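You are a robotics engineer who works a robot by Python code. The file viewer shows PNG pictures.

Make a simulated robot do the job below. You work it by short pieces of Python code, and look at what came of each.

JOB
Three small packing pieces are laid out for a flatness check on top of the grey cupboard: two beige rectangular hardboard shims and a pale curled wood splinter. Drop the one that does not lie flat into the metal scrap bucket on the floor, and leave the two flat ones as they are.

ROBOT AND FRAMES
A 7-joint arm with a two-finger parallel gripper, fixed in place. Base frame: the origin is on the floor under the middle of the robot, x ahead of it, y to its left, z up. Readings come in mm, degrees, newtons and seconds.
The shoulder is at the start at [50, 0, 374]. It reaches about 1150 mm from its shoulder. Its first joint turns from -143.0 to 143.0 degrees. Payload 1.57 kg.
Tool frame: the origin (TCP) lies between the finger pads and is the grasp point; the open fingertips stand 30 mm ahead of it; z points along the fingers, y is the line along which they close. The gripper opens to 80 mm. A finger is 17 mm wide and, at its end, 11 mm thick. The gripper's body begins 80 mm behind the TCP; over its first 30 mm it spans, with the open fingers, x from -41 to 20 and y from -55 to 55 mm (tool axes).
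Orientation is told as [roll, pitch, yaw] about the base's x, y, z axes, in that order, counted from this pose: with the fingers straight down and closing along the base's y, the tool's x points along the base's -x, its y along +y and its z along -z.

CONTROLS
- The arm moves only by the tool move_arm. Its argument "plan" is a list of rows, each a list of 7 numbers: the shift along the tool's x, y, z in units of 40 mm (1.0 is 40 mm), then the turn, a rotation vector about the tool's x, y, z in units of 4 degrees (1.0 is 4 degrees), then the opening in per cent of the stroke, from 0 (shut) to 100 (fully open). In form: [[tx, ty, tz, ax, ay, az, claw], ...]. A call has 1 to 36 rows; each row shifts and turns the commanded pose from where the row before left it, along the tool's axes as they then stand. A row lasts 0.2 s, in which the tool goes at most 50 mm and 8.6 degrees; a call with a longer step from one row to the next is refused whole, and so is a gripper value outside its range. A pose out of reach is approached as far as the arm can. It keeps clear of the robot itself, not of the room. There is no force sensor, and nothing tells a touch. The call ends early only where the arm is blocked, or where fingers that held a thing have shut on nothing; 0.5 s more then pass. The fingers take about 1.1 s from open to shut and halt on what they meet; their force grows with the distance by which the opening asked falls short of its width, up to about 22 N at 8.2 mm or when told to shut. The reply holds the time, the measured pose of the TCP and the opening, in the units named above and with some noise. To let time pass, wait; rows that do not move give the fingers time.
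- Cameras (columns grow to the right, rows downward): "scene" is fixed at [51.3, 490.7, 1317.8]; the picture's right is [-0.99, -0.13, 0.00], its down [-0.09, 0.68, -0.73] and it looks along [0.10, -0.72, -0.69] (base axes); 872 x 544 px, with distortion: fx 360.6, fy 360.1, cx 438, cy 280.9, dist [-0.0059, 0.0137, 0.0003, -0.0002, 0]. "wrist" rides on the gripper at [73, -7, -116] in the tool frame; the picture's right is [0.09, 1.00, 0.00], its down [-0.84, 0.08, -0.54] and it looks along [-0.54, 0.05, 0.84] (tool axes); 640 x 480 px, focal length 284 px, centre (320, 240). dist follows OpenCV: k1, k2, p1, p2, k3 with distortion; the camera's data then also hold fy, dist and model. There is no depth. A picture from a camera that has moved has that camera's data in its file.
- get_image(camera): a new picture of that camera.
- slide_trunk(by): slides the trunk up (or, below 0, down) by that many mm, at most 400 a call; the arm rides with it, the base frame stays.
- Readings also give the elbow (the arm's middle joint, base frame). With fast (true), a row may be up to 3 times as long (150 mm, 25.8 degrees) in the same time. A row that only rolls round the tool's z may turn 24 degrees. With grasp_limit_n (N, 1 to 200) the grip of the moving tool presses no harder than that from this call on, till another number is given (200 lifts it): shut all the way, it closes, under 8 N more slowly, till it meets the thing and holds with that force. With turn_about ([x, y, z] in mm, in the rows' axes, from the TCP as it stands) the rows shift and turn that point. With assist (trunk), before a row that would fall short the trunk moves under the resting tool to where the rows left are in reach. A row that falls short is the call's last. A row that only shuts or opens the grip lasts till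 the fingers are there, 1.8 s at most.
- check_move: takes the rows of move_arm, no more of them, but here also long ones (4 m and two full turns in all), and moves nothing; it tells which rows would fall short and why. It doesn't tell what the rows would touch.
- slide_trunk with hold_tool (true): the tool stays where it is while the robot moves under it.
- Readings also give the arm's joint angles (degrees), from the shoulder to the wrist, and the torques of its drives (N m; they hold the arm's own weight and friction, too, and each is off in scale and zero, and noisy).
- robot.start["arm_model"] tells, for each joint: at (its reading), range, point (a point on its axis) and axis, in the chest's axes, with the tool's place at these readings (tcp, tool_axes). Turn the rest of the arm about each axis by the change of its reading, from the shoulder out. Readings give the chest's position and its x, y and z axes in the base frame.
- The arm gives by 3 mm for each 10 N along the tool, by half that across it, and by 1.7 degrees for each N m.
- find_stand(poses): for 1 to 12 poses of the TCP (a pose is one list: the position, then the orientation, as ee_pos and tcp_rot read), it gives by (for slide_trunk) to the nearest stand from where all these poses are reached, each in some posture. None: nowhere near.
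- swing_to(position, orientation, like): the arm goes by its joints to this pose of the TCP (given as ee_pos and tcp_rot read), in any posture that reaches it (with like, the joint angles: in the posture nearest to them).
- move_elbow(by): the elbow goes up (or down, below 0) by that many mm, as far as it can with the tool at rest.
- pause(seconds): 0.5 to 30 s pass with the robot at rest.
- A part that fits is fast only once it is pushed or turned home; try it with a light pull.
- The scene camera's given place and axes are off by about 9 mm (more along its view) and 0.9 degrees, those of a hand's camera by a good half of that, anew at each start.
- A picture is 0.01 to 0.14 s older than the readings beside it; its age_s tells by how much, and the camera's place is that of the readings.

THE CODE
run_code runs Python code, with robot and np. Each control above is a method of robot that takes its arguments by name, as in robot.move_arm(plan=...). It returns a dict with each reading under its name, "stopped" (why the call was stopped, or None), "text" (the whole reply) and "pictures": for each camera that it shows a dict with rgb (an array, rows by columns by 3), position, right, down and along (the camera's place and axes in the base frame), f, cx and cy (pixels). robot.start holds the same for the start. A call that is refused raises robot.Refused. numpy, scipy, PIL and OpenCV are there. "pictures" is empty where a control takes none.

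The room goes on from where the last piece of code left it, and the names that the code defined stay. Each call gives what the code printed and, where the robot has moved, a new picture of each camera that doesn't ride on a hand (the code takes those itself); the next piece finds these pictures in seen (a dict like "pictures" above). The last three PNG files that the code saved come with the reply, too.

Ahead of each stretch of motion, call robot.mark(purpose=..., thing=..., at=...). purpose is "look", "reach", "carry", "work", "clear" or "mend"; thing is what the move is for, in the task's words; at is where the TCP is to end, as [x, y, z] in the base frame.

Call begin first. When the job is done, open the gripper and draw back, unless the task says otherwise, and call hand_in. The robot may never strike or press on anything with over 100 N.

Request:
begin()

```text
The code runs in /workdir/runs/start0.
t: 0.0
ee_pos: [534.5, 39.9, 736.9]
tcp_rot: [-0.1, 0.0, 0.0]
finger_gap: 79.9
joint angles: [3.5, 7.1, -3.8, 10.0, 8.0, 39.3, 3.1]
joint torques: [0.36, -14.79, 1.8, -3.89, -0.09, 0.1, 0.07]
elbow: [298.1, 24.5, 958.6]
trunk travel left (down, up): [-94.0, 116.0]
chest position: [0.7, 0.2, 459.2]
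chest axes: [[1.0, 0.0, -0.0015], [0.0, 1.0, -0.0011], [0.0015, 0.0011, 1.0]]
at 0 s; pictures: scene
```

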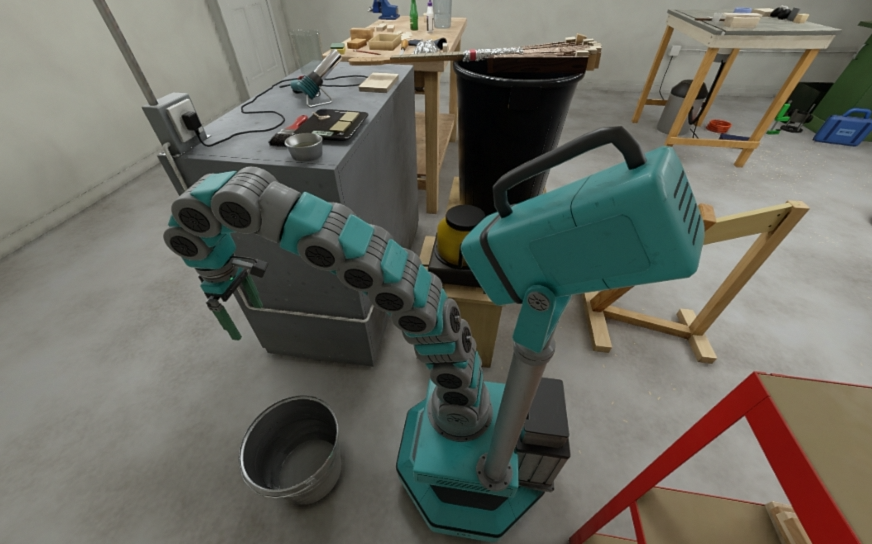

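```python
import numpy as np, cv2
from PIL import Image
s=robot.start
for k,v in s.items():
    if k!='pictures': print(k,v)
sc=s['pictures']['scene']
print({k:v for k,v in sc.items() if k!='rgb'})
im=Image.fromarray(sc['rgb'])
im.crop((230,60,420,190)).resize((1330,910),Image.LANCZOS).save('crop.png')
w=robot.get_image(camera='wrist')
wp=w['pictures']['wrist']
print({k:v for k,v in wp.items() if k!='rgb'})
Image.fromarray(wp['rgb']).save('wrist.png')
im.resize((1744,1088),Image.LANCZOS).save('scene.png')
```

```text
stopped None
text t: 0.0
ee_pos: [534.5, 39.9, 736.9]
tcp_rot: [-0.1, 0.0, 0.0]
finger_gap: 79.9
joint angles: [3.5, 7.1, -3.8, 10.0, 8.0, 39.3, 3.1]
joint torques: [0.36, -14.79, 1.8, -3.89, -0.09, 0.1, 0.07]
elbow: [298.1, 24.5, 958.6]
trunk travel left (down, up): [-94.0, 116.0]
chest position: [0.7, 0.2, 459.2]
chest axes: [[1.0, 0.0, -0.0015], [0.0, 1.0, -0.0011], [0.0015, 0.0011, 1.0]]
t 0.0
ee_pos [534.5, 39.9, 736.9]
tcp_rot [-0.1, 0.0, 0.0]
finger_gap 79.9
joint angles [3.5, 7.1, -3.8, 10.0, 8.0, 39.3, 3.1]
joint torques [0.36, -14.79, 1.8, -3.89, -0.09, 0.1, 0.07]
elbow [298.1, 24.5, 958.6]
trunk travel left (down, up) [-94.0, 116.0]
chest position [0.7, 0.2, 459.2]
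chest axes [[1.0, 0.0, -0.0015], [0.0, 1.0, -0.0011], [0.0015, 0.0011, 1.0]]
arm_model {'at': [3.49, 7.12, -3.8, 10.05, 8.02, 39.33, 3.11], 'range': [[-141.0, 141.0], [-24.0, 37.0], [-36.0, 36.0], [-17.0, 37.0], [-164.0, 164.0], [-39.0, 39.0], [-172.0, 172.0]], 'point': [[49.4, -0.4, -84.7], [75.7, -2.3, 141.6], [128.0, -0.9, 275.5], [296.5, 24.6, 500.8], [359.8, 28.0, 534.7], [531.6, 37.3, 494.9], [531.8, 37.4, 434.9]], 'axis': [[0.0015, 0.0011, -1.0], [0.1828, 2.9944, 0.0037], [1.8602, -0.1126, -0.726], [0.0501, 3.9699, -0.4875], [0.8807, 0.0468, 0.4713], [-0.1611, 2.9957, 0.0037], [0.0022, 0.0014, -1.0]], 'slides': [False, False, False, False, False, False, False], 'tcp': [532.1, 37.6, 279.9], 'tool_axes': [[-1.0, 0.0005, -0.0022], [0.0005, 1.0, 0.0014], [0.0022, 0.0014, -1.0]]}
{'position': array([  51.3,  490.7, 1317.8]), 'right': array([-0.991 , -0.1337,  0.    ]), 'down': array([-0.0916,  0.679 , -0.7284]), 'along': array([ 0.0974, -0.7219, -0.6851]), 'f': 360.6, 'cx': 438.0, 'cy': 280.9, 'fy': 360.1, 'dist': array([-0.0059,  0.0137,  0.0003, -0.0002,  0.    ]), 'model': 'radial', 'age_s': 0.036}
{'position': array([460.9,  32. , 852.3]), 'right': array([-0.0915,  0.9958, -0.0015]), 'down': array([0.8379, 0.0777, 0.5404]), 'along': array([ 0.5381,  0.0482, -0.8415]), 'f': 284.2, 'cx': 320.0, 'cy': 240.0, 'age_s': 0.017}
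at 0 s; pictures: crop.png, wrist.png, scene.png
```

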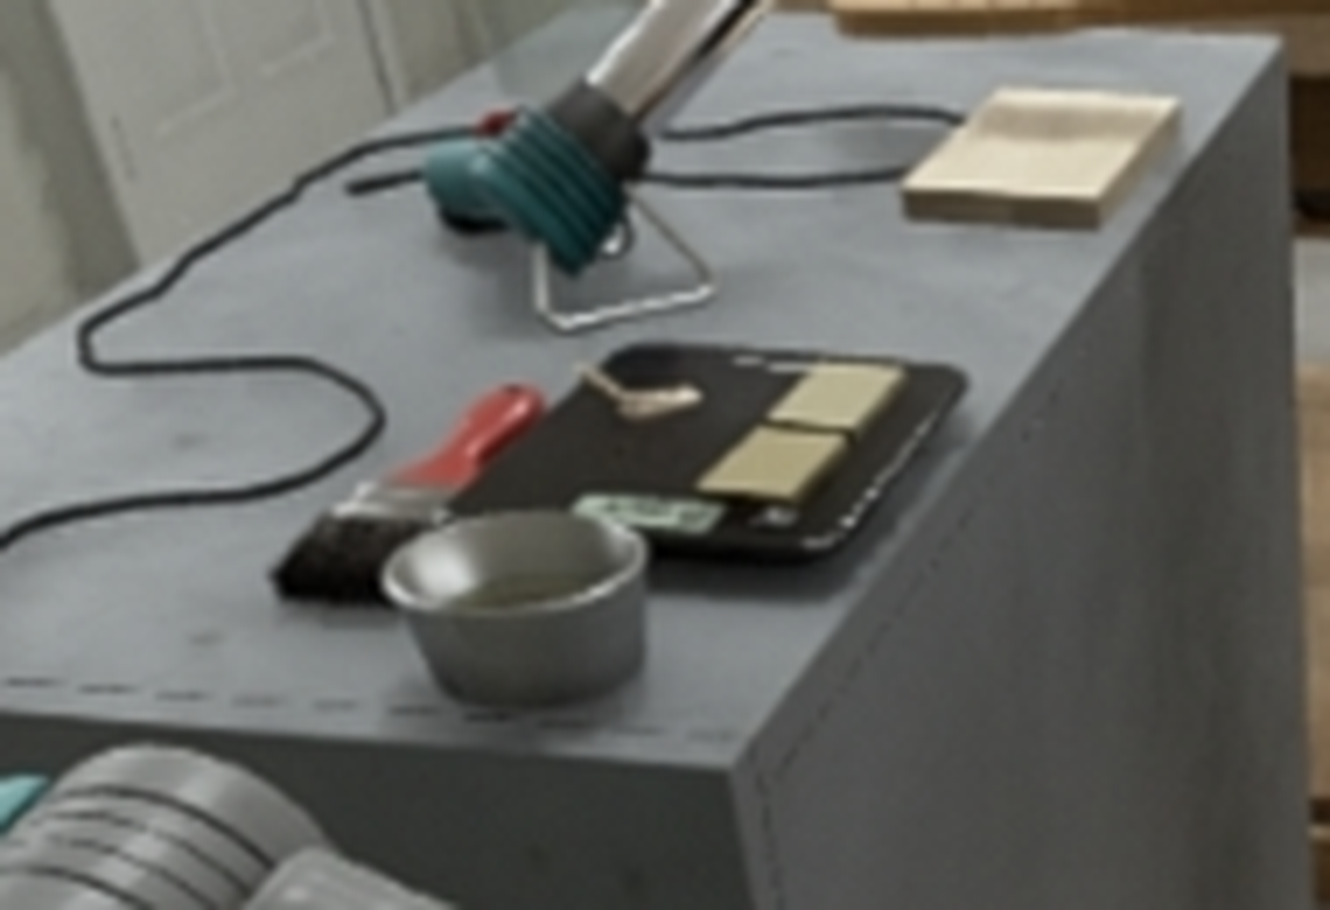

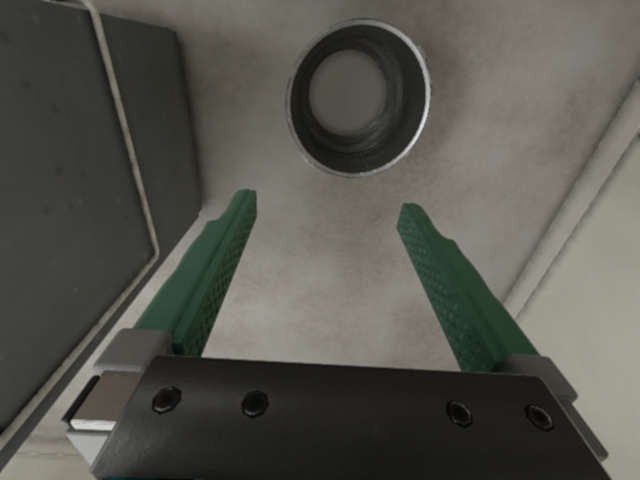

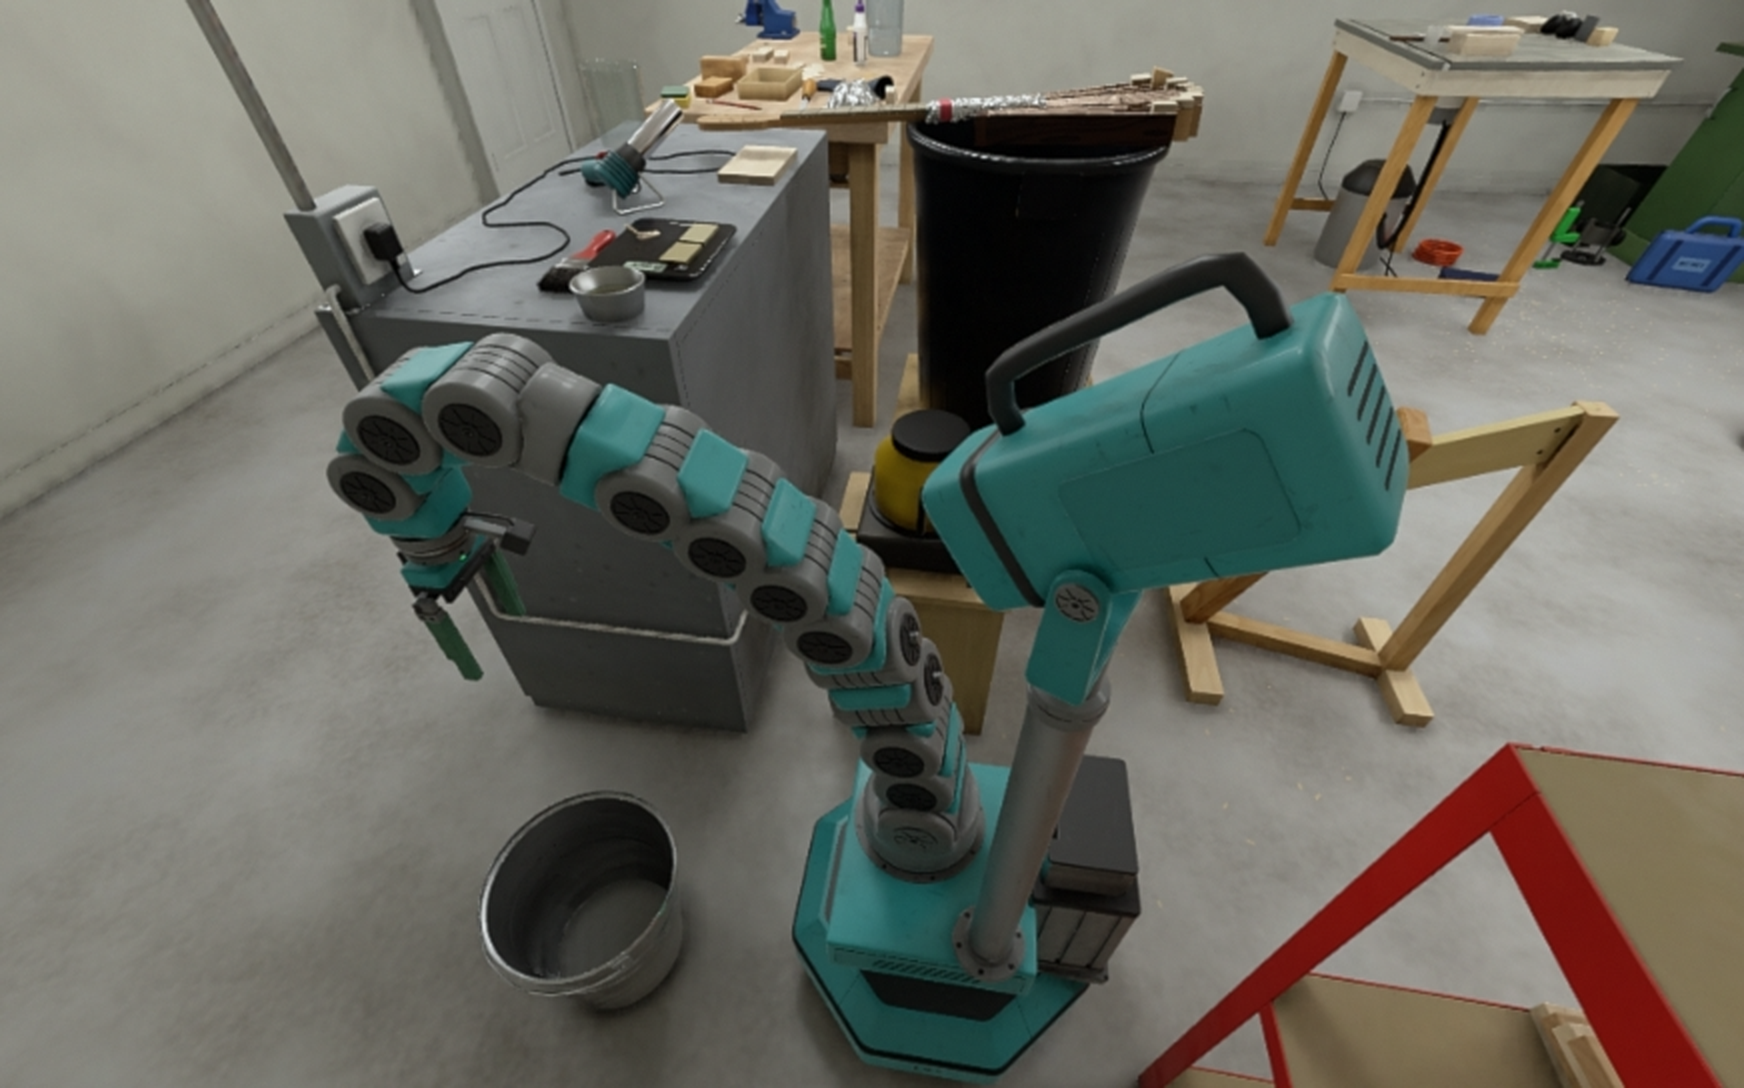

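```python
from scipy.spatial.transform import Rotation as Rot
from scipy.optimize import least_squares
def ray(c,u,v):
    K=np.array([[c['f'],0,c['cx']],[0,c.get('fy',c['f']),c['cy']],[0,0,1]])
    d=np.array(c.get('dist',np.zeros(5)),float)
    x,y=cv2.undistortPoints(np.array([[[u,v]]],float),K,d)[0,0]
    r=np.array(c['right'])*x+np.array(c['down'])*y+np.array(c['along'])
    return np.array(c['position'],float),r/np.linalg.norm(r)
def onz(c,u,v,z):
    o,r=ray(c,u,v); return o+r*(z-o[2])/r[2]
def proj(c,P):
    P=np.atleast_2d(P).astype(float)
    R=np.array([c['right'],c['down'],c['along']])
    Q=(P-c['position'])@R.T
    K=np.array([[c['f'],0,c['cx']],[0,c.get('fy',c['f']),c['cy']],[0,0,1]])
    d=np.array(c.get('dist',np.zeros(5)),float)
    return cv2.projectPoints(Q,np.zeros(3),np.zeros(3),K,d)[0][:,0]
def tri(obs):
    A=np.zeros((3,3));b=np.zeros(3)
    for c,u,v in obs:
        o,r=ray(c,u,v);M=np.eye(3)-np.outer(r,r);A+=M;b+=M@o
    P=np.linalg.solve(A,b)
    return P,[np.round(proj(c,P)[0]-[u,v],1) for c,u,v in obs]
np.set_printoptions(precision=1,suppress=True)
F=onz(sc,373,365,0);print('floor corner',F, onz(sc,267,352,0))
for z in range(700,950,25):
    print(z,onz(sc,335,169.5,z),onz(sc,413,65,z),onz(sc,182,158,z),'spl',onz(sc,322,117,z))
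print('wrist floor corners',onz(wp,177,32,0),onz(wp,202,208,0))
# bucket rim
sr=[(240,459),(247,432),(270,406),(302,395.5),(328,405),(339,433),(331,464),(306,487),(275,496),(250,484)]
wr=[(360,19),(400,30),(424,59),(431,95),(419,137),(390,165),(351,177),(311,164),(289,127),(286,100),(298,60),(326,30)]
def res(p):
    r=[]
    for c,pts in((sc,sr),(wp,wr)):
        for u,v in pts:
            r.append(np.linalg.norm(onz(c,u,v,p[2])[:2]-p[:2])-p[3])
    return r
q=least_squares(res,[500,100,250,130]);print(q.x,np.round(q.fun))
```

```text
floor corner [ 443.7 -340.1    0. ] [ 924.7 -343.1    0. ]
700 [ 601.1 -711.   700. ] [  601.9 -2299.4   700. ] [1226.5 -723.8  700. ] spl [  852.3 -1237.4   700. ]
725 [ 578.9 -662.4  725. ] [  579.6 -2186.5   725. ] [1179.  -674.6  725. ] spl [  819.9 -1167.4   725. ]
750 [ 556.6 -613.7  750. ] [  557.4 -2073.6   750. ] [1131.4 -625.5  750. ] spl [  787.5 -1097.5   750. ]
775 [ 534.4 -565.1  775. ] [  535.1 -1960.7   775. ] [1083.8 -576.4  775. ] spl [  755.1 -1027.6   775. ]
800 [ 512.1 -516.5  800. ] [  512.8 -1847.8   800. ] [1036.3 -527.2  800. ] spl [ 722.7 -957.7  800. ]
825 [ 489.9 -467.9  825. ] [  490.5 -1734.9   825. ] [ 988.7 -478.1  825. ] spl [ 690.3 -887.7  825. ]
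850 [ 467.6 -419.2  850. ] [  468.2 -1622.    850. ] [ 941.2 -428.9  850. ] spl [ 657.8 -817.8  850. ]
875 [ 445.4 -370.6  875. ] [  445.9 -1509.1   875. ] [ 893.6 -379.8  875. ] spl [ 625.4 -747.9  875. ]
900 [ 423.1 -322.   900. ] [  423.7 -1396.2   900. ] [ 846.1 -330.6  900. ] spl [ 593.  -677.9  900. ]
925 [ 400.9 -273.3  925. ] [  401.4 -1283.2   925. ] [ 798.5 -281.5  925. ] spl [ 560.6 -608.   925. ]
wrist floor corners [ 440.8 -319.4    0. ] [ 916.2 -321.5    0. ]
[535.6 108.3 259.9 138.5] [-3.  1.  7.  7.  2. -0.  7.  5.  3. -4. -4. -2. -1.  0.  1. -3. -2.  2.
 -3. -4. -5. -4.]
at 0 s; pictures: none, as the robot has not moved
```

```python
R0=np.diag([-1.,1,-1])
def Rof(rpy): return Rot.from_euler('xyz',rpy,degrees=True).as_matrix()@R0
def rpyof(R): return Rot.from_matrix(R@R0.T).as_euler('xyz',degrees=True)
for z in (940,1050,1120):
  for pitch in (0,-15,-30,-45):
    r=robot.find_stand(poses=[[575,-640,z,0,pitch,-50]])
    print(z,pitch,r['text'].replace('\n',' | '))
for z in (300,350,400,500):
    r=robot.find_stand(poses=[[535,108,z,0,0,0]])
    print(z,r['text'].replace('\n',' | '))
ims=[robot.get_image(camera='scene')['pictures']['scene']['rgb'].astype(float) for i in range(8)]
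av=np.mean(ims,0).astype(np.uint8)
Image.fromarray(av).crop((290,100,375,150)).resize((1360,800),Image.BICUBIC).save('crop.png')
```

```text
940 0 by: None
940 -15 by: None
940 -30 by: None
940 -45 by: None
1050 0 by: None
1050 -15 by: None
1050 -30 by: None
1050 -45 by: None
1120 0 by: None
1120 -15 by: None
1120 -30 by: None
1120 -45 by: None
300 by: 0.0
350 by: 0.0
400 by: 0.0
500 by: 0.0
at 0 s; pictures: scene, crop.png
```

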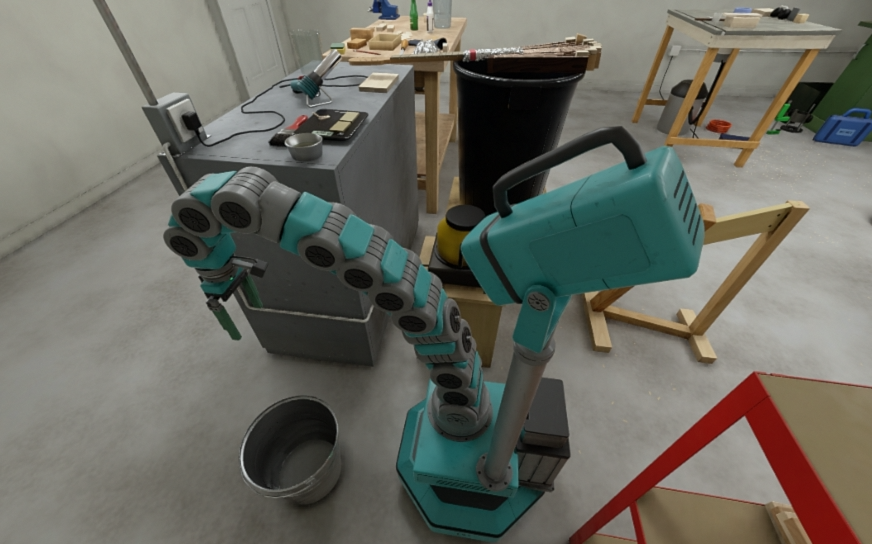

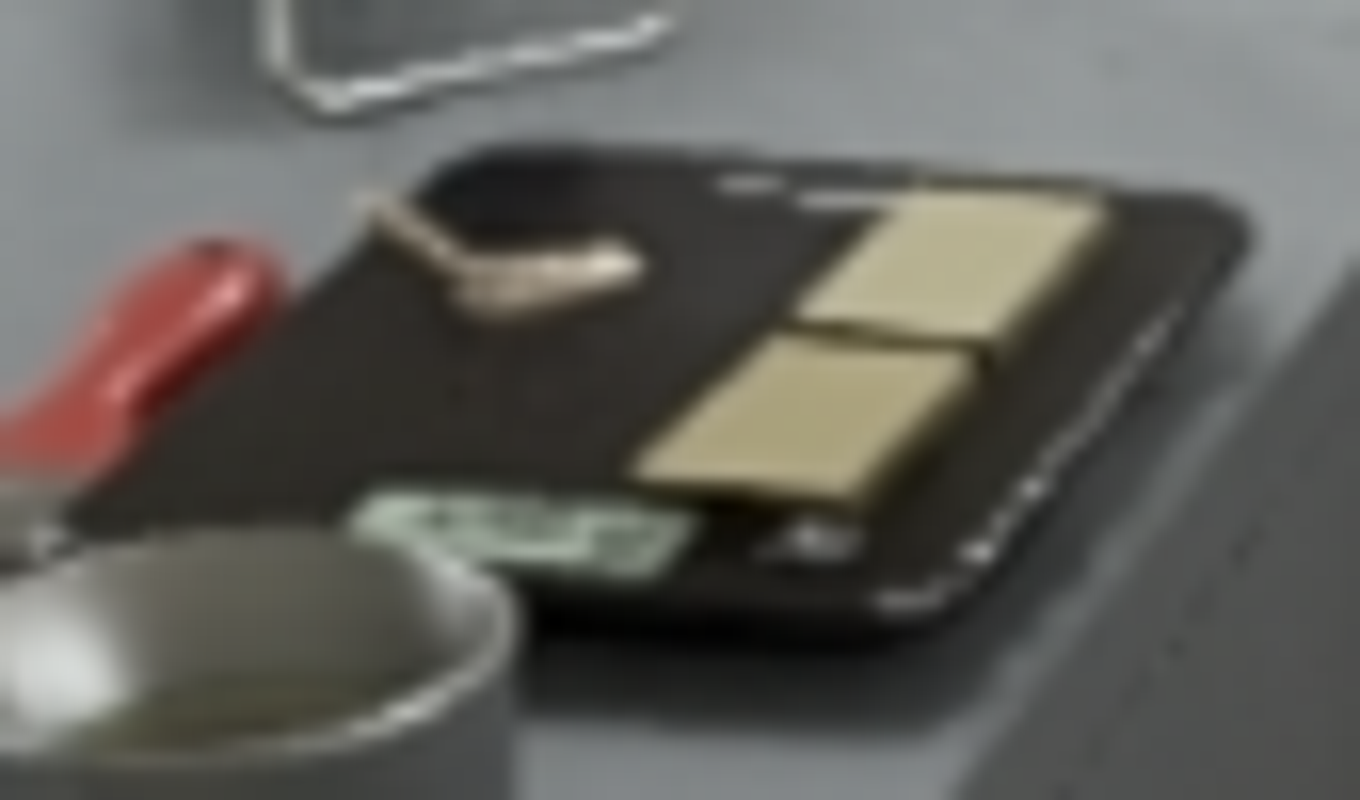

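```python
Image.fromarray(av).crop((140,80,430,380)).resize((1160,1200),Image.BICUBIC).save('crop.png')
for rr in (650,700,750,800,850):
  out=[]
  for pitch in (0,-15,-30,-45,-60,-75):
    a=np.radians(-50)
    r=robot.find_stand(poses=[[50+rr*np.cos(a),rr*np.sin(a),940,0,pitch,-50]])
    out.append(r['by'])
  print(rr,out)
```

```text
650 [None, None, 100.0, 100.0, 100.0, 100.0]
700 [None, None, None, 100.0, 100.0, 100.0]
750 [None, None, None, 100.0, 100.0, 100.0]
800 [None, None, None, None, 100.0, 100.0]
850 [None, None, None, None, None, 100.0]
at 0 s; pictures: scene, crop.png
```

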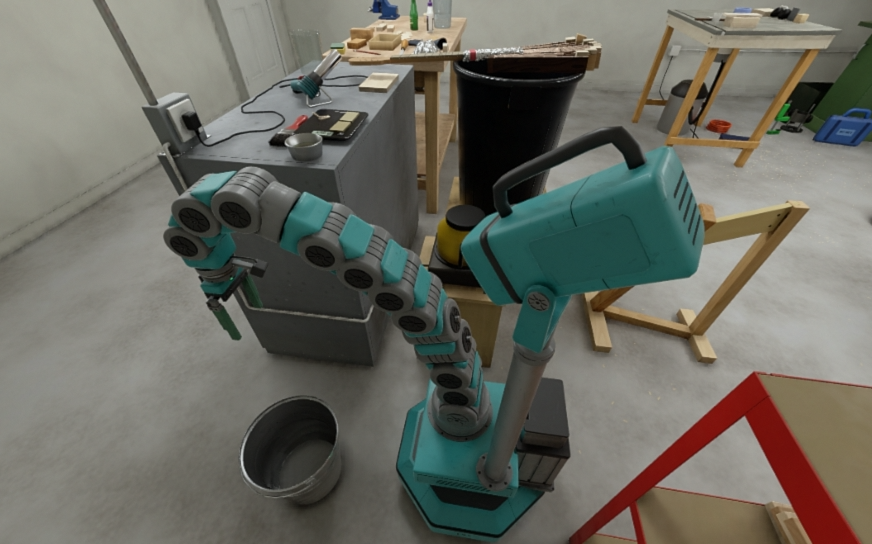

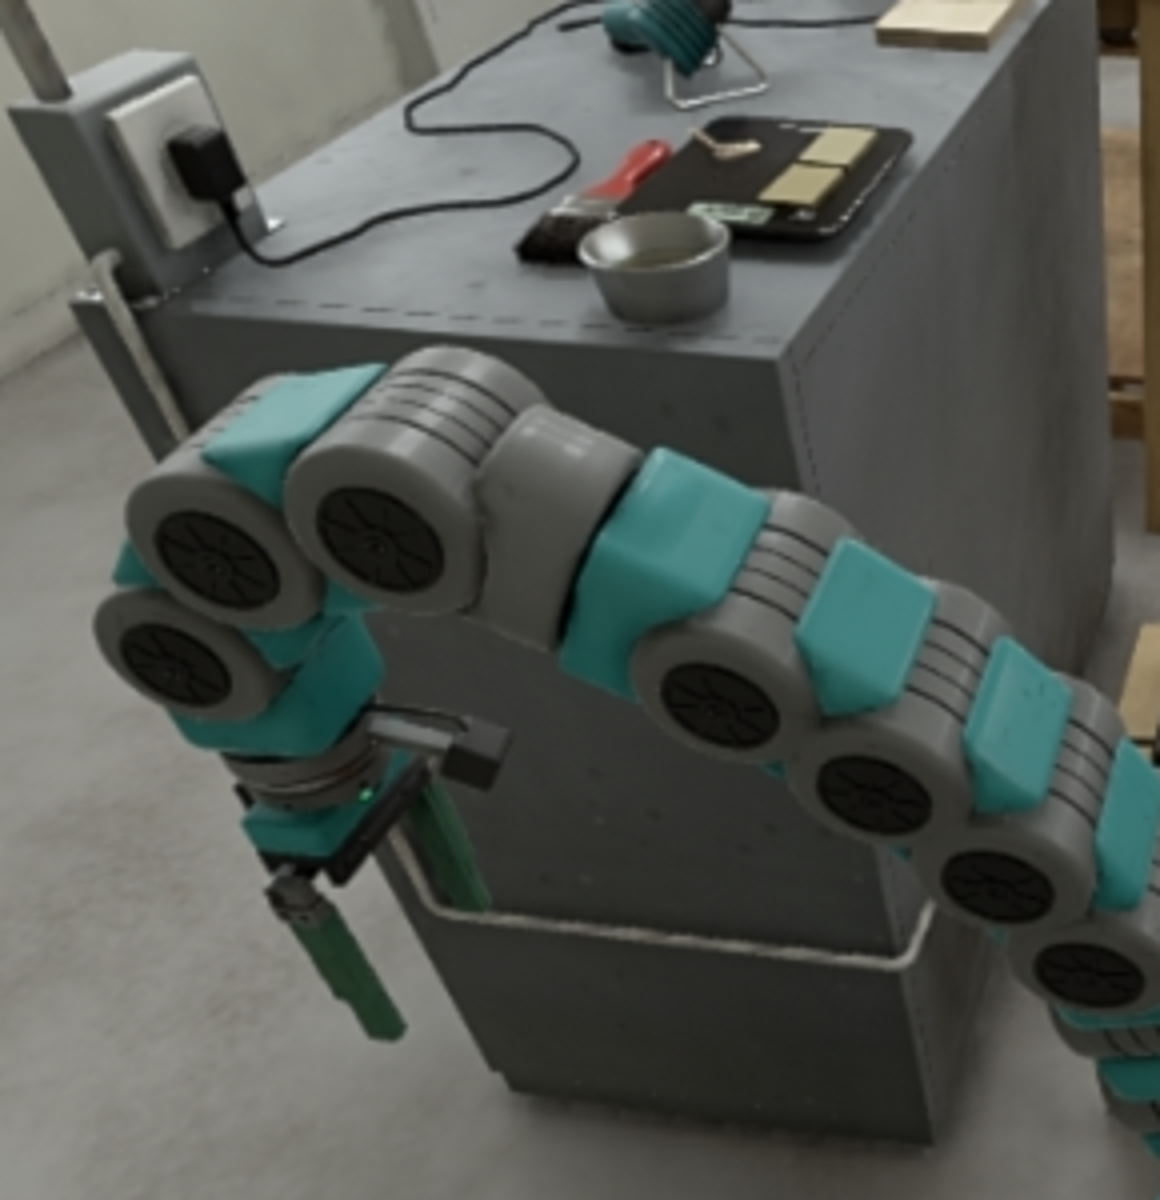

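```python
def Rx(a): return Rot.from_euler('x',a,degrees=True).as_matrix()
def Ry(a): return Rot.from_euler('y',a,degrees=True).as_matrix()
def Rz(a): return Rot.from_euler('z',a,degrees=True).as_matrix()
def fk(q,cz):
    p=np.array([50,0,cz+0.5]);R=Rz(-q[0]);pts=[p.copy()]
    a,b,c,d=Ry(q[1]),Rx(q[2]),Ry(q[3]),Ry(q[5])
    for M,L in [(a,72)]*3+[(b,72)]*2+[(c,72)]*4+[(Rz(q[4]),62.5),(d,72),(d,72),(d,60),(Rz(q[6]),155)]:
        R=R@M;p=p+R[:,2]*L;pts.append(p.copy())
    return p,R,np.array(pts)
q0=np.array(s['arm_model']['at'])
p,R,pts=fk(q0,459.2);print(p,rpyof(R),pts[8])
rng=np.array(s['arm_model']['range'])
def ik(P,Rt,cz,qi):
    def f(q):
        p,R,_=fk(q,cz)
        return np.r_[p-P,Rot.from_matrix(R@Rt.T).as_rotvec()*300,0.002*(q-qi)]
    r=least_squares(f,np.clip(qi,rng[:,0]+.01,rng[:,1]-.01),bounds=(rng[:,0],rng[:,1]),max_nfev=60)
    return r.x,np.linalg.norm(r.fun[:6])
for z in (915,925,935):
    print(z,[onz(sc,u,v,z) for u,v in [(312.7,112.1),(318.5,116.5),(320.5,119),(329,116)]])
print('shims',[onz(sc,u,v,925) for u,v in [(329,129.5),(343,130.5),(350.5,121.5),(338,120.5),(358.5,112),(347,111.5)]])
print('bowl',onz(sc,303.5,140,945),'gun stand',onz(sc,310,106,900),onz(sc,331,101,900))
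print('corner',onz(sc,158.5,154.5,900))
S=np.array([560,-608,930.])
for yaw in (-90,-70,-50,-30,-15,0,15):
    o=[]
    for pitch in (-35,-40,-45,-50,-55,-60,-65,-70):
        Rt=Rof([0,pitch,yaw]);P=S-Rt[:,2]*22+[0,0,4]
        q,e=ik(P,Rt,575,np.array([50,14,0,2,0,30,0.]));o.append(round(e))
    print(yaw,o,q)
```

```text
[532.8  38.4 738.4] [ 0. -0. -0.] [298.   25.8 959.9]
915 [array([ 620. , -675.2,  915. ]), array([ 586.2, -638.8,  915. ]), array([ 571.7, -618.3,  915. ]), array([ 554.8, -647.7,  915. ])]
925 [array([ 605.9, -646.3,  925. ]), array([ 572.9, -610.8,  925. ]), array([ 558.8, -590.8,  925. ]), array([ 542.3, -619.4,  925. ])]
935 [array([ 591.8, -617.3,  935. ]), array([ 559.6, -582.7,  935. ]), array([ 545.9, -563.3,  935. ]), array([ 529.8, -591.1,  935. ])]
shims [array([ 503.3, -512.9,  925. ]), array([ 461., -511.,  925.]), array([ 461.7, -582.8,  925. ]), array([ 501.7, -585.8,  925. ]), array([ 462.3, -666.9,  925. ]), array([ 499.9, -666.4,  925. ])]
bowl [ 520.4 -383.8  945. ] gun stand [ 674.5 -776.9  900. ] [ 620.7 -839.5  900. ]
corner [ 921.1 -341.3  900. ]
-90 [75, 60, 45, 31, 17, 2, 0, 0] [ 57.7  15.1 -15.1   4.1 -38.   25.2  58.8]
-70 [55, 37, 19, 2, 0, 0, 0, 0] [ 61.8   9.2 -13.8  12.3 -16.5  13.   43.7]
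-50 [47, 29, 10, 0, 0, 0, 0, 0] [50.   8.2  0.  15.7 -0.   7.6 -0. ]
-30 [55, 37, 19, 2, 0, 0, 0, 0] [ 36.3   9.2  14.9  12.   14.   13.1 -43. ]
-15 [69, 53, 38, 22, 7, 0, 0, 0] [ 39.9  13.   15.6   6.7  31.7  21.7 -57.9]
0 [89, 76, 63, 51, 38, 26, 14, 2] [ 67.5  21.3   2.7  -3.   61.7  30.1 -49.5]
15 [115, 105, 95, 85, 75, 65, 56, 46] [ 69.2  22.1   3.   -2.7  70.7  32.1 -57.9]
at 0 s; pictures: none, as the robot has not moved
```

```python
from scipy.interpolate import CubicSpline
from scipy.spatial.transform import Slerp
def rows_from(P0,Rr,poses,claw):
    rows=[];P=np.array(P0,float);R=Rr
    cl=np.broadcast_to(claw,(len(poses),))
    for (p,r),c in zip(poses,cl):
        d=R.T@(p-P)/40; a=Rot.from_matrix(R.T@r).as_rotvec(degrees=True)/4
        rows.append([*map(float,d),*map(float,a),float(c)]);P=p;R=r
    return rows
def bez(ctrl,t):
    c=np.array(ctrl,float)
    while len(c)>1: c=c[:-1]*(1-t)+c[1:]*t
    return c[0]
def path(ctrl,n):
    # ctrl: Bezier control poses [x,y,z,roll,pitch,yaw]
    out=[]
    for i in range(1,n+1):
        t=i/n;t=0.3*t+0.7*(3*t*t-2*t**3)
        v=bez(ctrl,t);out.append((v[:3],Rof(v[3:])))
    return out
def shot(n=6):
    rs=[robot.get_image(camera='wrist') for i in range(n)]
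    ps=[r['pictures']['wrist'] for r in rs]
    c=dict(ps[0])
    c['rgb']=np.mean([p['rgb'].astype(float) for p in ps],0).round().astype(np.uint8)
    for k in('position','right','down','along'): c[k]=np.mean([p[k] for p in ps],0)
    return c
L1=[490,-490,1050,0,-45,-52]
robot.mark(purpose='reach',thing='curled wood splinter',at=L1[:3])
r=robot.slide_trunk(by=115);print(r['text'])
w0=shot();Image.fromarray(w0['rgb']).save('wrist.png')
cur=list(r['ee_pos'])+list(r['tcp_rot'])
ps=path([cur,[545,0,1000,0,-28,-6],[590,-230,1080,0,-42,-25],L1],22)
rows=rows_from(cur[:3],Rof(cur[3:]),ps,100)
q=np.array(r['joint angles'])
for (p,R),row in zip(ps,rows):
    q,e=ik(p,R,r['chest position'][2],q);print(p,rpyof(R),q,round(e,1),round(np.linalg.norm(row[:3])*40))
print(robot.check_move(plan=rows)['text'])
```

```text
t: 1.7
ee_pos: [534.9, 39.4, 850.0]
tcp_rot: [-0.1, 0.1, 0.0]
finger_gap: 79.9
joint angles: [3.6, 7.1, -3.9, 10.1, 8.2, 39.3, 3.1]
joint torques: [0.53, -13.67, 2.61, -1.81, -0.12, -0.48, 0.11]
elbow: [297.3, 23.8, 1075.8]
trunk travel left (down, up): [-209.0, 1.0]
chest position: [0.6, 0.2, 574.8]
chest axes: [[1.0, 0.0001, -0.0013], [-0.0001, 1.0, -0.0011], [0.0013, 0.0011, 1.0]]
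[535.5  37.1 858. ] [-0.1 -1.4 -0.3] [ 3.8  7.  -3.9 10.1  8.1 39.   3.2] 0.0 8
[536.4  33.2 869.2] [-0.1 -3.5 -0.9] [ 4.1  6.7 -3.8 10.   7.8 38.8  3.3] 0.0 12
[537.7  27.1 883.1] [-0.1 -6.1 -1.6] [ 4.5  6.3 -3.6  9.8  7.5 38.5  3.4] 0.0 15
[539.5  18.4 899.1] [-0.1 -9.1 -2.6] [ 5.1  5.9 -3.4  9.6  6.9 38.1  3.4] 0.0 18
[541.7   6.4 916.5] [ -0.1 -12.3  -3.9] [ 6.   5.6 -3.1  9.3  6.2 37.8  3.4] 0.0 21
[544.2  -9.  934.7] [ -0.  -15.7  -5.4] [ 7.   5.3 -2.7  9.   5.4 37.4  3.4] 0.0 24
[546.8 -28.3 953.1] [ -0.  -19.2  -7.3] [ 8.2  5.1 -2.3  8.7  4.3 36.9  3.3] 0.0 27
[549.4 -51.5 971. ] [ -0.  -22.6  -9.6] [ 9.6  5.  -1.8  8.2  3.  36.5  3.1] 0.0 29
[551.6 -78.5 988. ] [ -0.  -25.9 -12.1] [11.2  4.9 -1.3  7.8  1.6 36.1  2.9] 0.0 32
[ 553.2 -109.  1003.6] [ -0. -29. -15.] [13.   5.  -0.7  7.3 -0.  35.6  2.7] 0.0 34
[ 553.7 -142.6 1017.5] [ -0.  -31.9 -18.1] [14.9  5.2 -0.1  6.7 -1.7 35.2  2.4] 0.0 36
[ 553.1 -178.7 1029.3] [ -0.  -34.4 -21.5] [16.8  5.6  0.6  6.  -3.5 34.9  2.2] 0.0 38
[ 551.  -216.5 1039. ] [ -0.  -36.7 -25.1] [18.8  6.1  1.2  5.3 -5.3 34.6  1.9] 0.0 39
[ 547.3 -255.2 1046.4] [ -0.  -38.7 -28.7] [20.7  6.7  1.8  4.5 -7.  34.4  1.6] 0.0 40
[ 542.1 -294.  1051.6] [ -0.  -40.3 -32.5] [22.6  7.4  2.4  3.5 -8.8 34.4  1.3] 0.0 39
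[ 535.4 -331.9 1054.7] [ -0.  -41.6 -36.1] [ 24.4   8.3   2.9   2.4 -10.4  34.4   1. ] 0.0 39
[ 527.6 -368.  1056.1] [ -0.  -42.7 -39.7] [ 26.1   9.4   3.4   1.1 -11.8  34.8   0.5] 0.0 37
[ 519.1 -401.3 1056.1] [ -0.  -43.5 -43. ] [ 27.7  10.7   3.9  -0.7 -12.9  35.5  -0.2] 0.0 34
[ 510.5 -431.  1055. ] [ -0.  -44.1 -46. ] [ 31.   12.7   3.6  -3.6 -12.2  37.1  -1. ] 0.0 31
[ 502.3 -456.2 1053.3] [ -0.  -44.5 -48.5] [44.2 13.7 -0.3 -4.6 -3.3 37.6  2.4] 1.1 27
[ 495.2 -476.1 1051.5] [ -0.  -44.8 -50.6] [45.7 13.9 -0.3 -4.6 -3.6 37.2  2.7] 3.3 21
[ 490. -490. 1050.] [  0. -45. -52.] [46.8 14.1 -0.3 -4.6 -3.9 36.9  3. ] 4.8 15
would fall short: row 20, 21 (row 20: joint 6 at its end (1 is at the shoulder); short by 18.0 mm and 2.0 degrees; no clear posture reaches the last pose from here; it does with the tool turned by [-4.0, -12.0, 7.0] degrees about the base axes; with assist the robot looks for a place from which the rows are in reach)
at 2 s; pictures: scene, wrist.png
```

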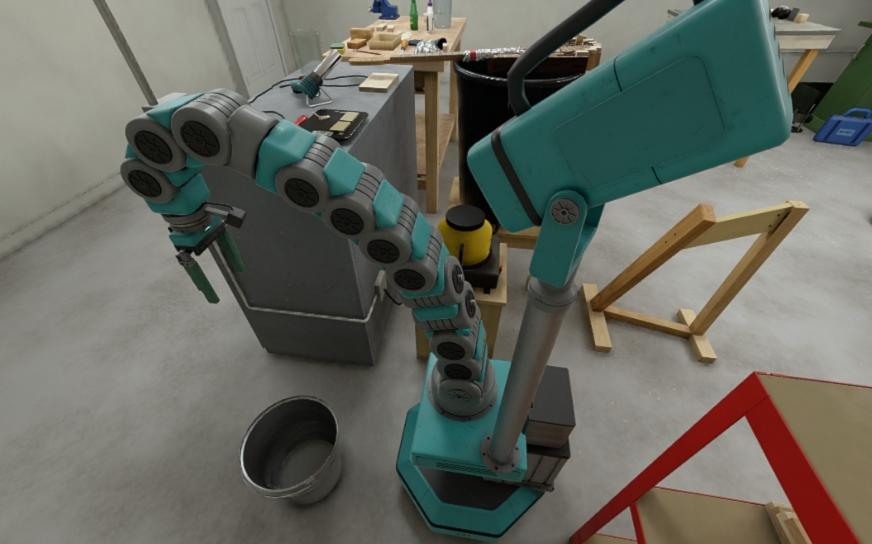

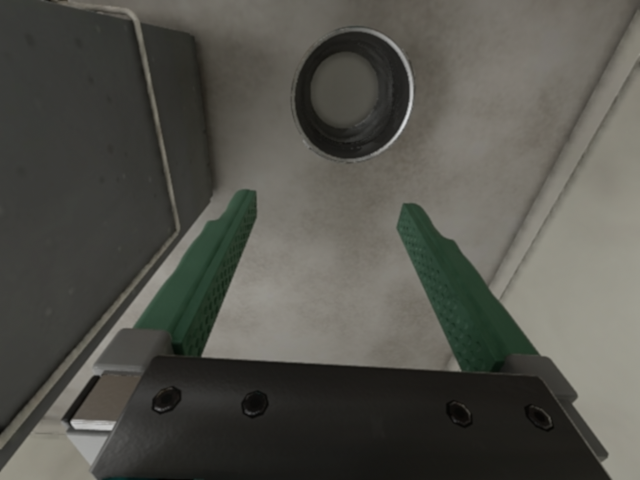

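```python
L1=[482,-465,1030,0,-48,-50]
ps=path([cur,[545,0,1000,0,-28,-6],[560,-220,1070,0,-44,-25],L1],20)
rows=rows_from(cur[:3],Rof(cur[3:]),ps,100)
ck=robot.check_move(plan=rows);print(ck['text'])
if 'would fall short: row' not in ck['text']:
    robot.mark(purpose='reach',thing='curled wood splinter',at=L1[:3])
    r=robot.move_arm(plan=rows);print(r['text'])
    w1=shot();Image.fromarray(w1['rgb']).resize((1280,960),Image.BICUBIC).save('wrist.png')
    print(w1['position'],proj(w1,[560,-608,925]))
```

```text
every row is in reach
t: 6.8
ee_pos: [479.9, -466.8, 1030.1]
tcp_rot: [0.1, -47.7, -50.2]
finger_gap: 79.9
joint angles: [31.6, 7.1, 5.5, 6.5, -17.5, 27.9, 3.9]
joint torques: [0.53, -13.75, -3.28, -3.9, -0.17, -0.71, 0.05]
elbow: [207.5, -170.5, 1088.9]
joints allow a turn about the tool's z of: [170.0, -170.0]
trunk travel left (down, up): [-209.0, 1.0]
chest position: [1.2, 0.4, 572.1]
chest axes: [[1.0, 0.0, -0.0009], [0.0, 1.0, 0.0006], [0.0009, -0.0006, 1.0]]
[ 385.5 -366.5 1054.1] [[291.2 166.5]]
at 7 s; pictures: scene, wrist.png
```

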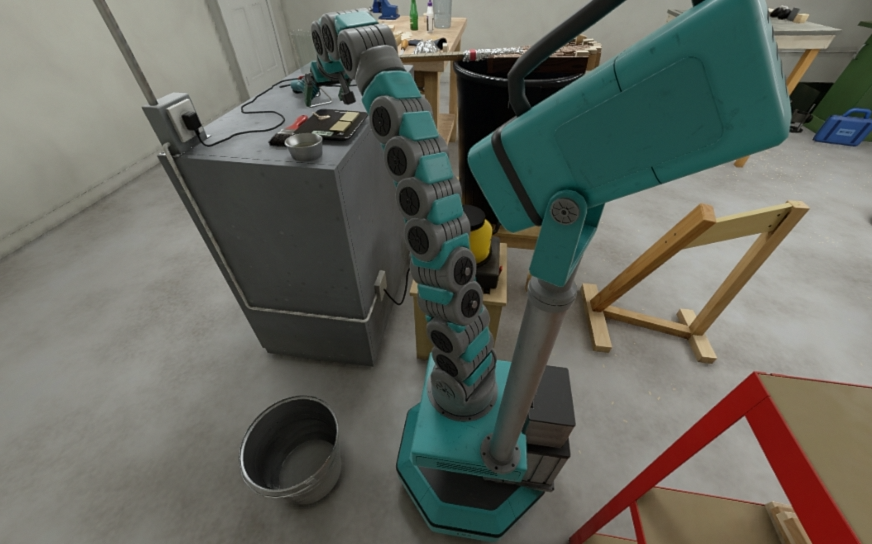

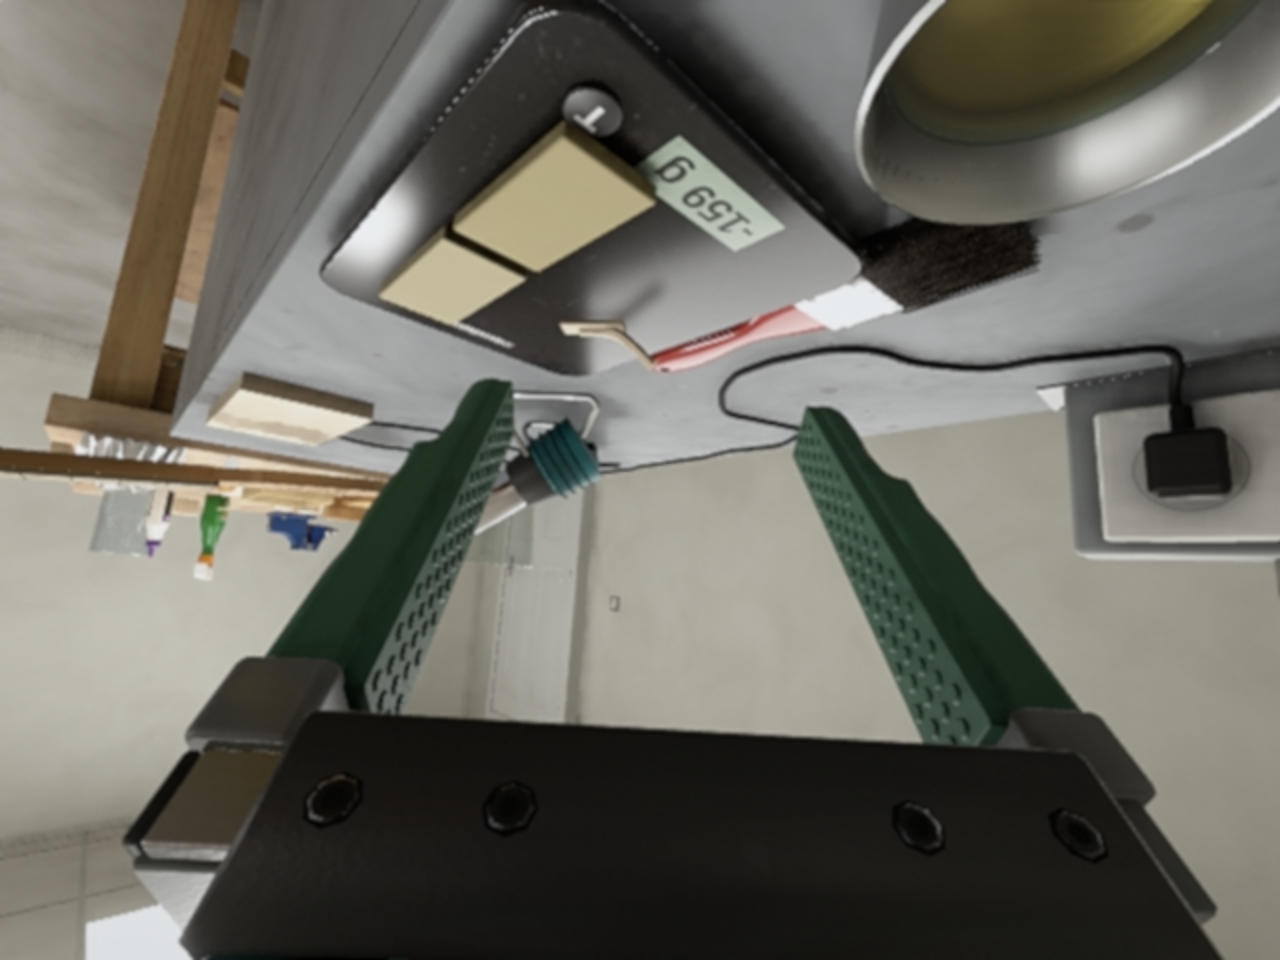

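```python
def zoom(c,box,k,name,marks=[]):
    im=np.array(Image.fromarray(c['rgb']).crop(box).resize(((box[2]-box[0])*k,(box[3]-box[1])*k),Image.BICUBIC))
    for u,v in marks:
        cv2.circle(im,(int((u+.5-box[0])*k),int((v+.5-box[1])*k)),3,(255,0,255),-1)
    Image.fromarray(im).save(name)
zoom(w1,(265,130,345,200),14,'crop.png')
zoom(w1,(150,0,450,200),5,'crop2.png')
sc1=dict(sc);sc1['rgb']=np.mean([robot.get_image(camera='scene')['pictures']['scene']['rgb'].astype(float) for i in range(10)],0).round().astype(np.uint8)
zoom(sc1,(290,70,380,150),14,'crop3.png')
```

```text
at 7 s; pictures: crop.png, crop2.png, crop3.png
```

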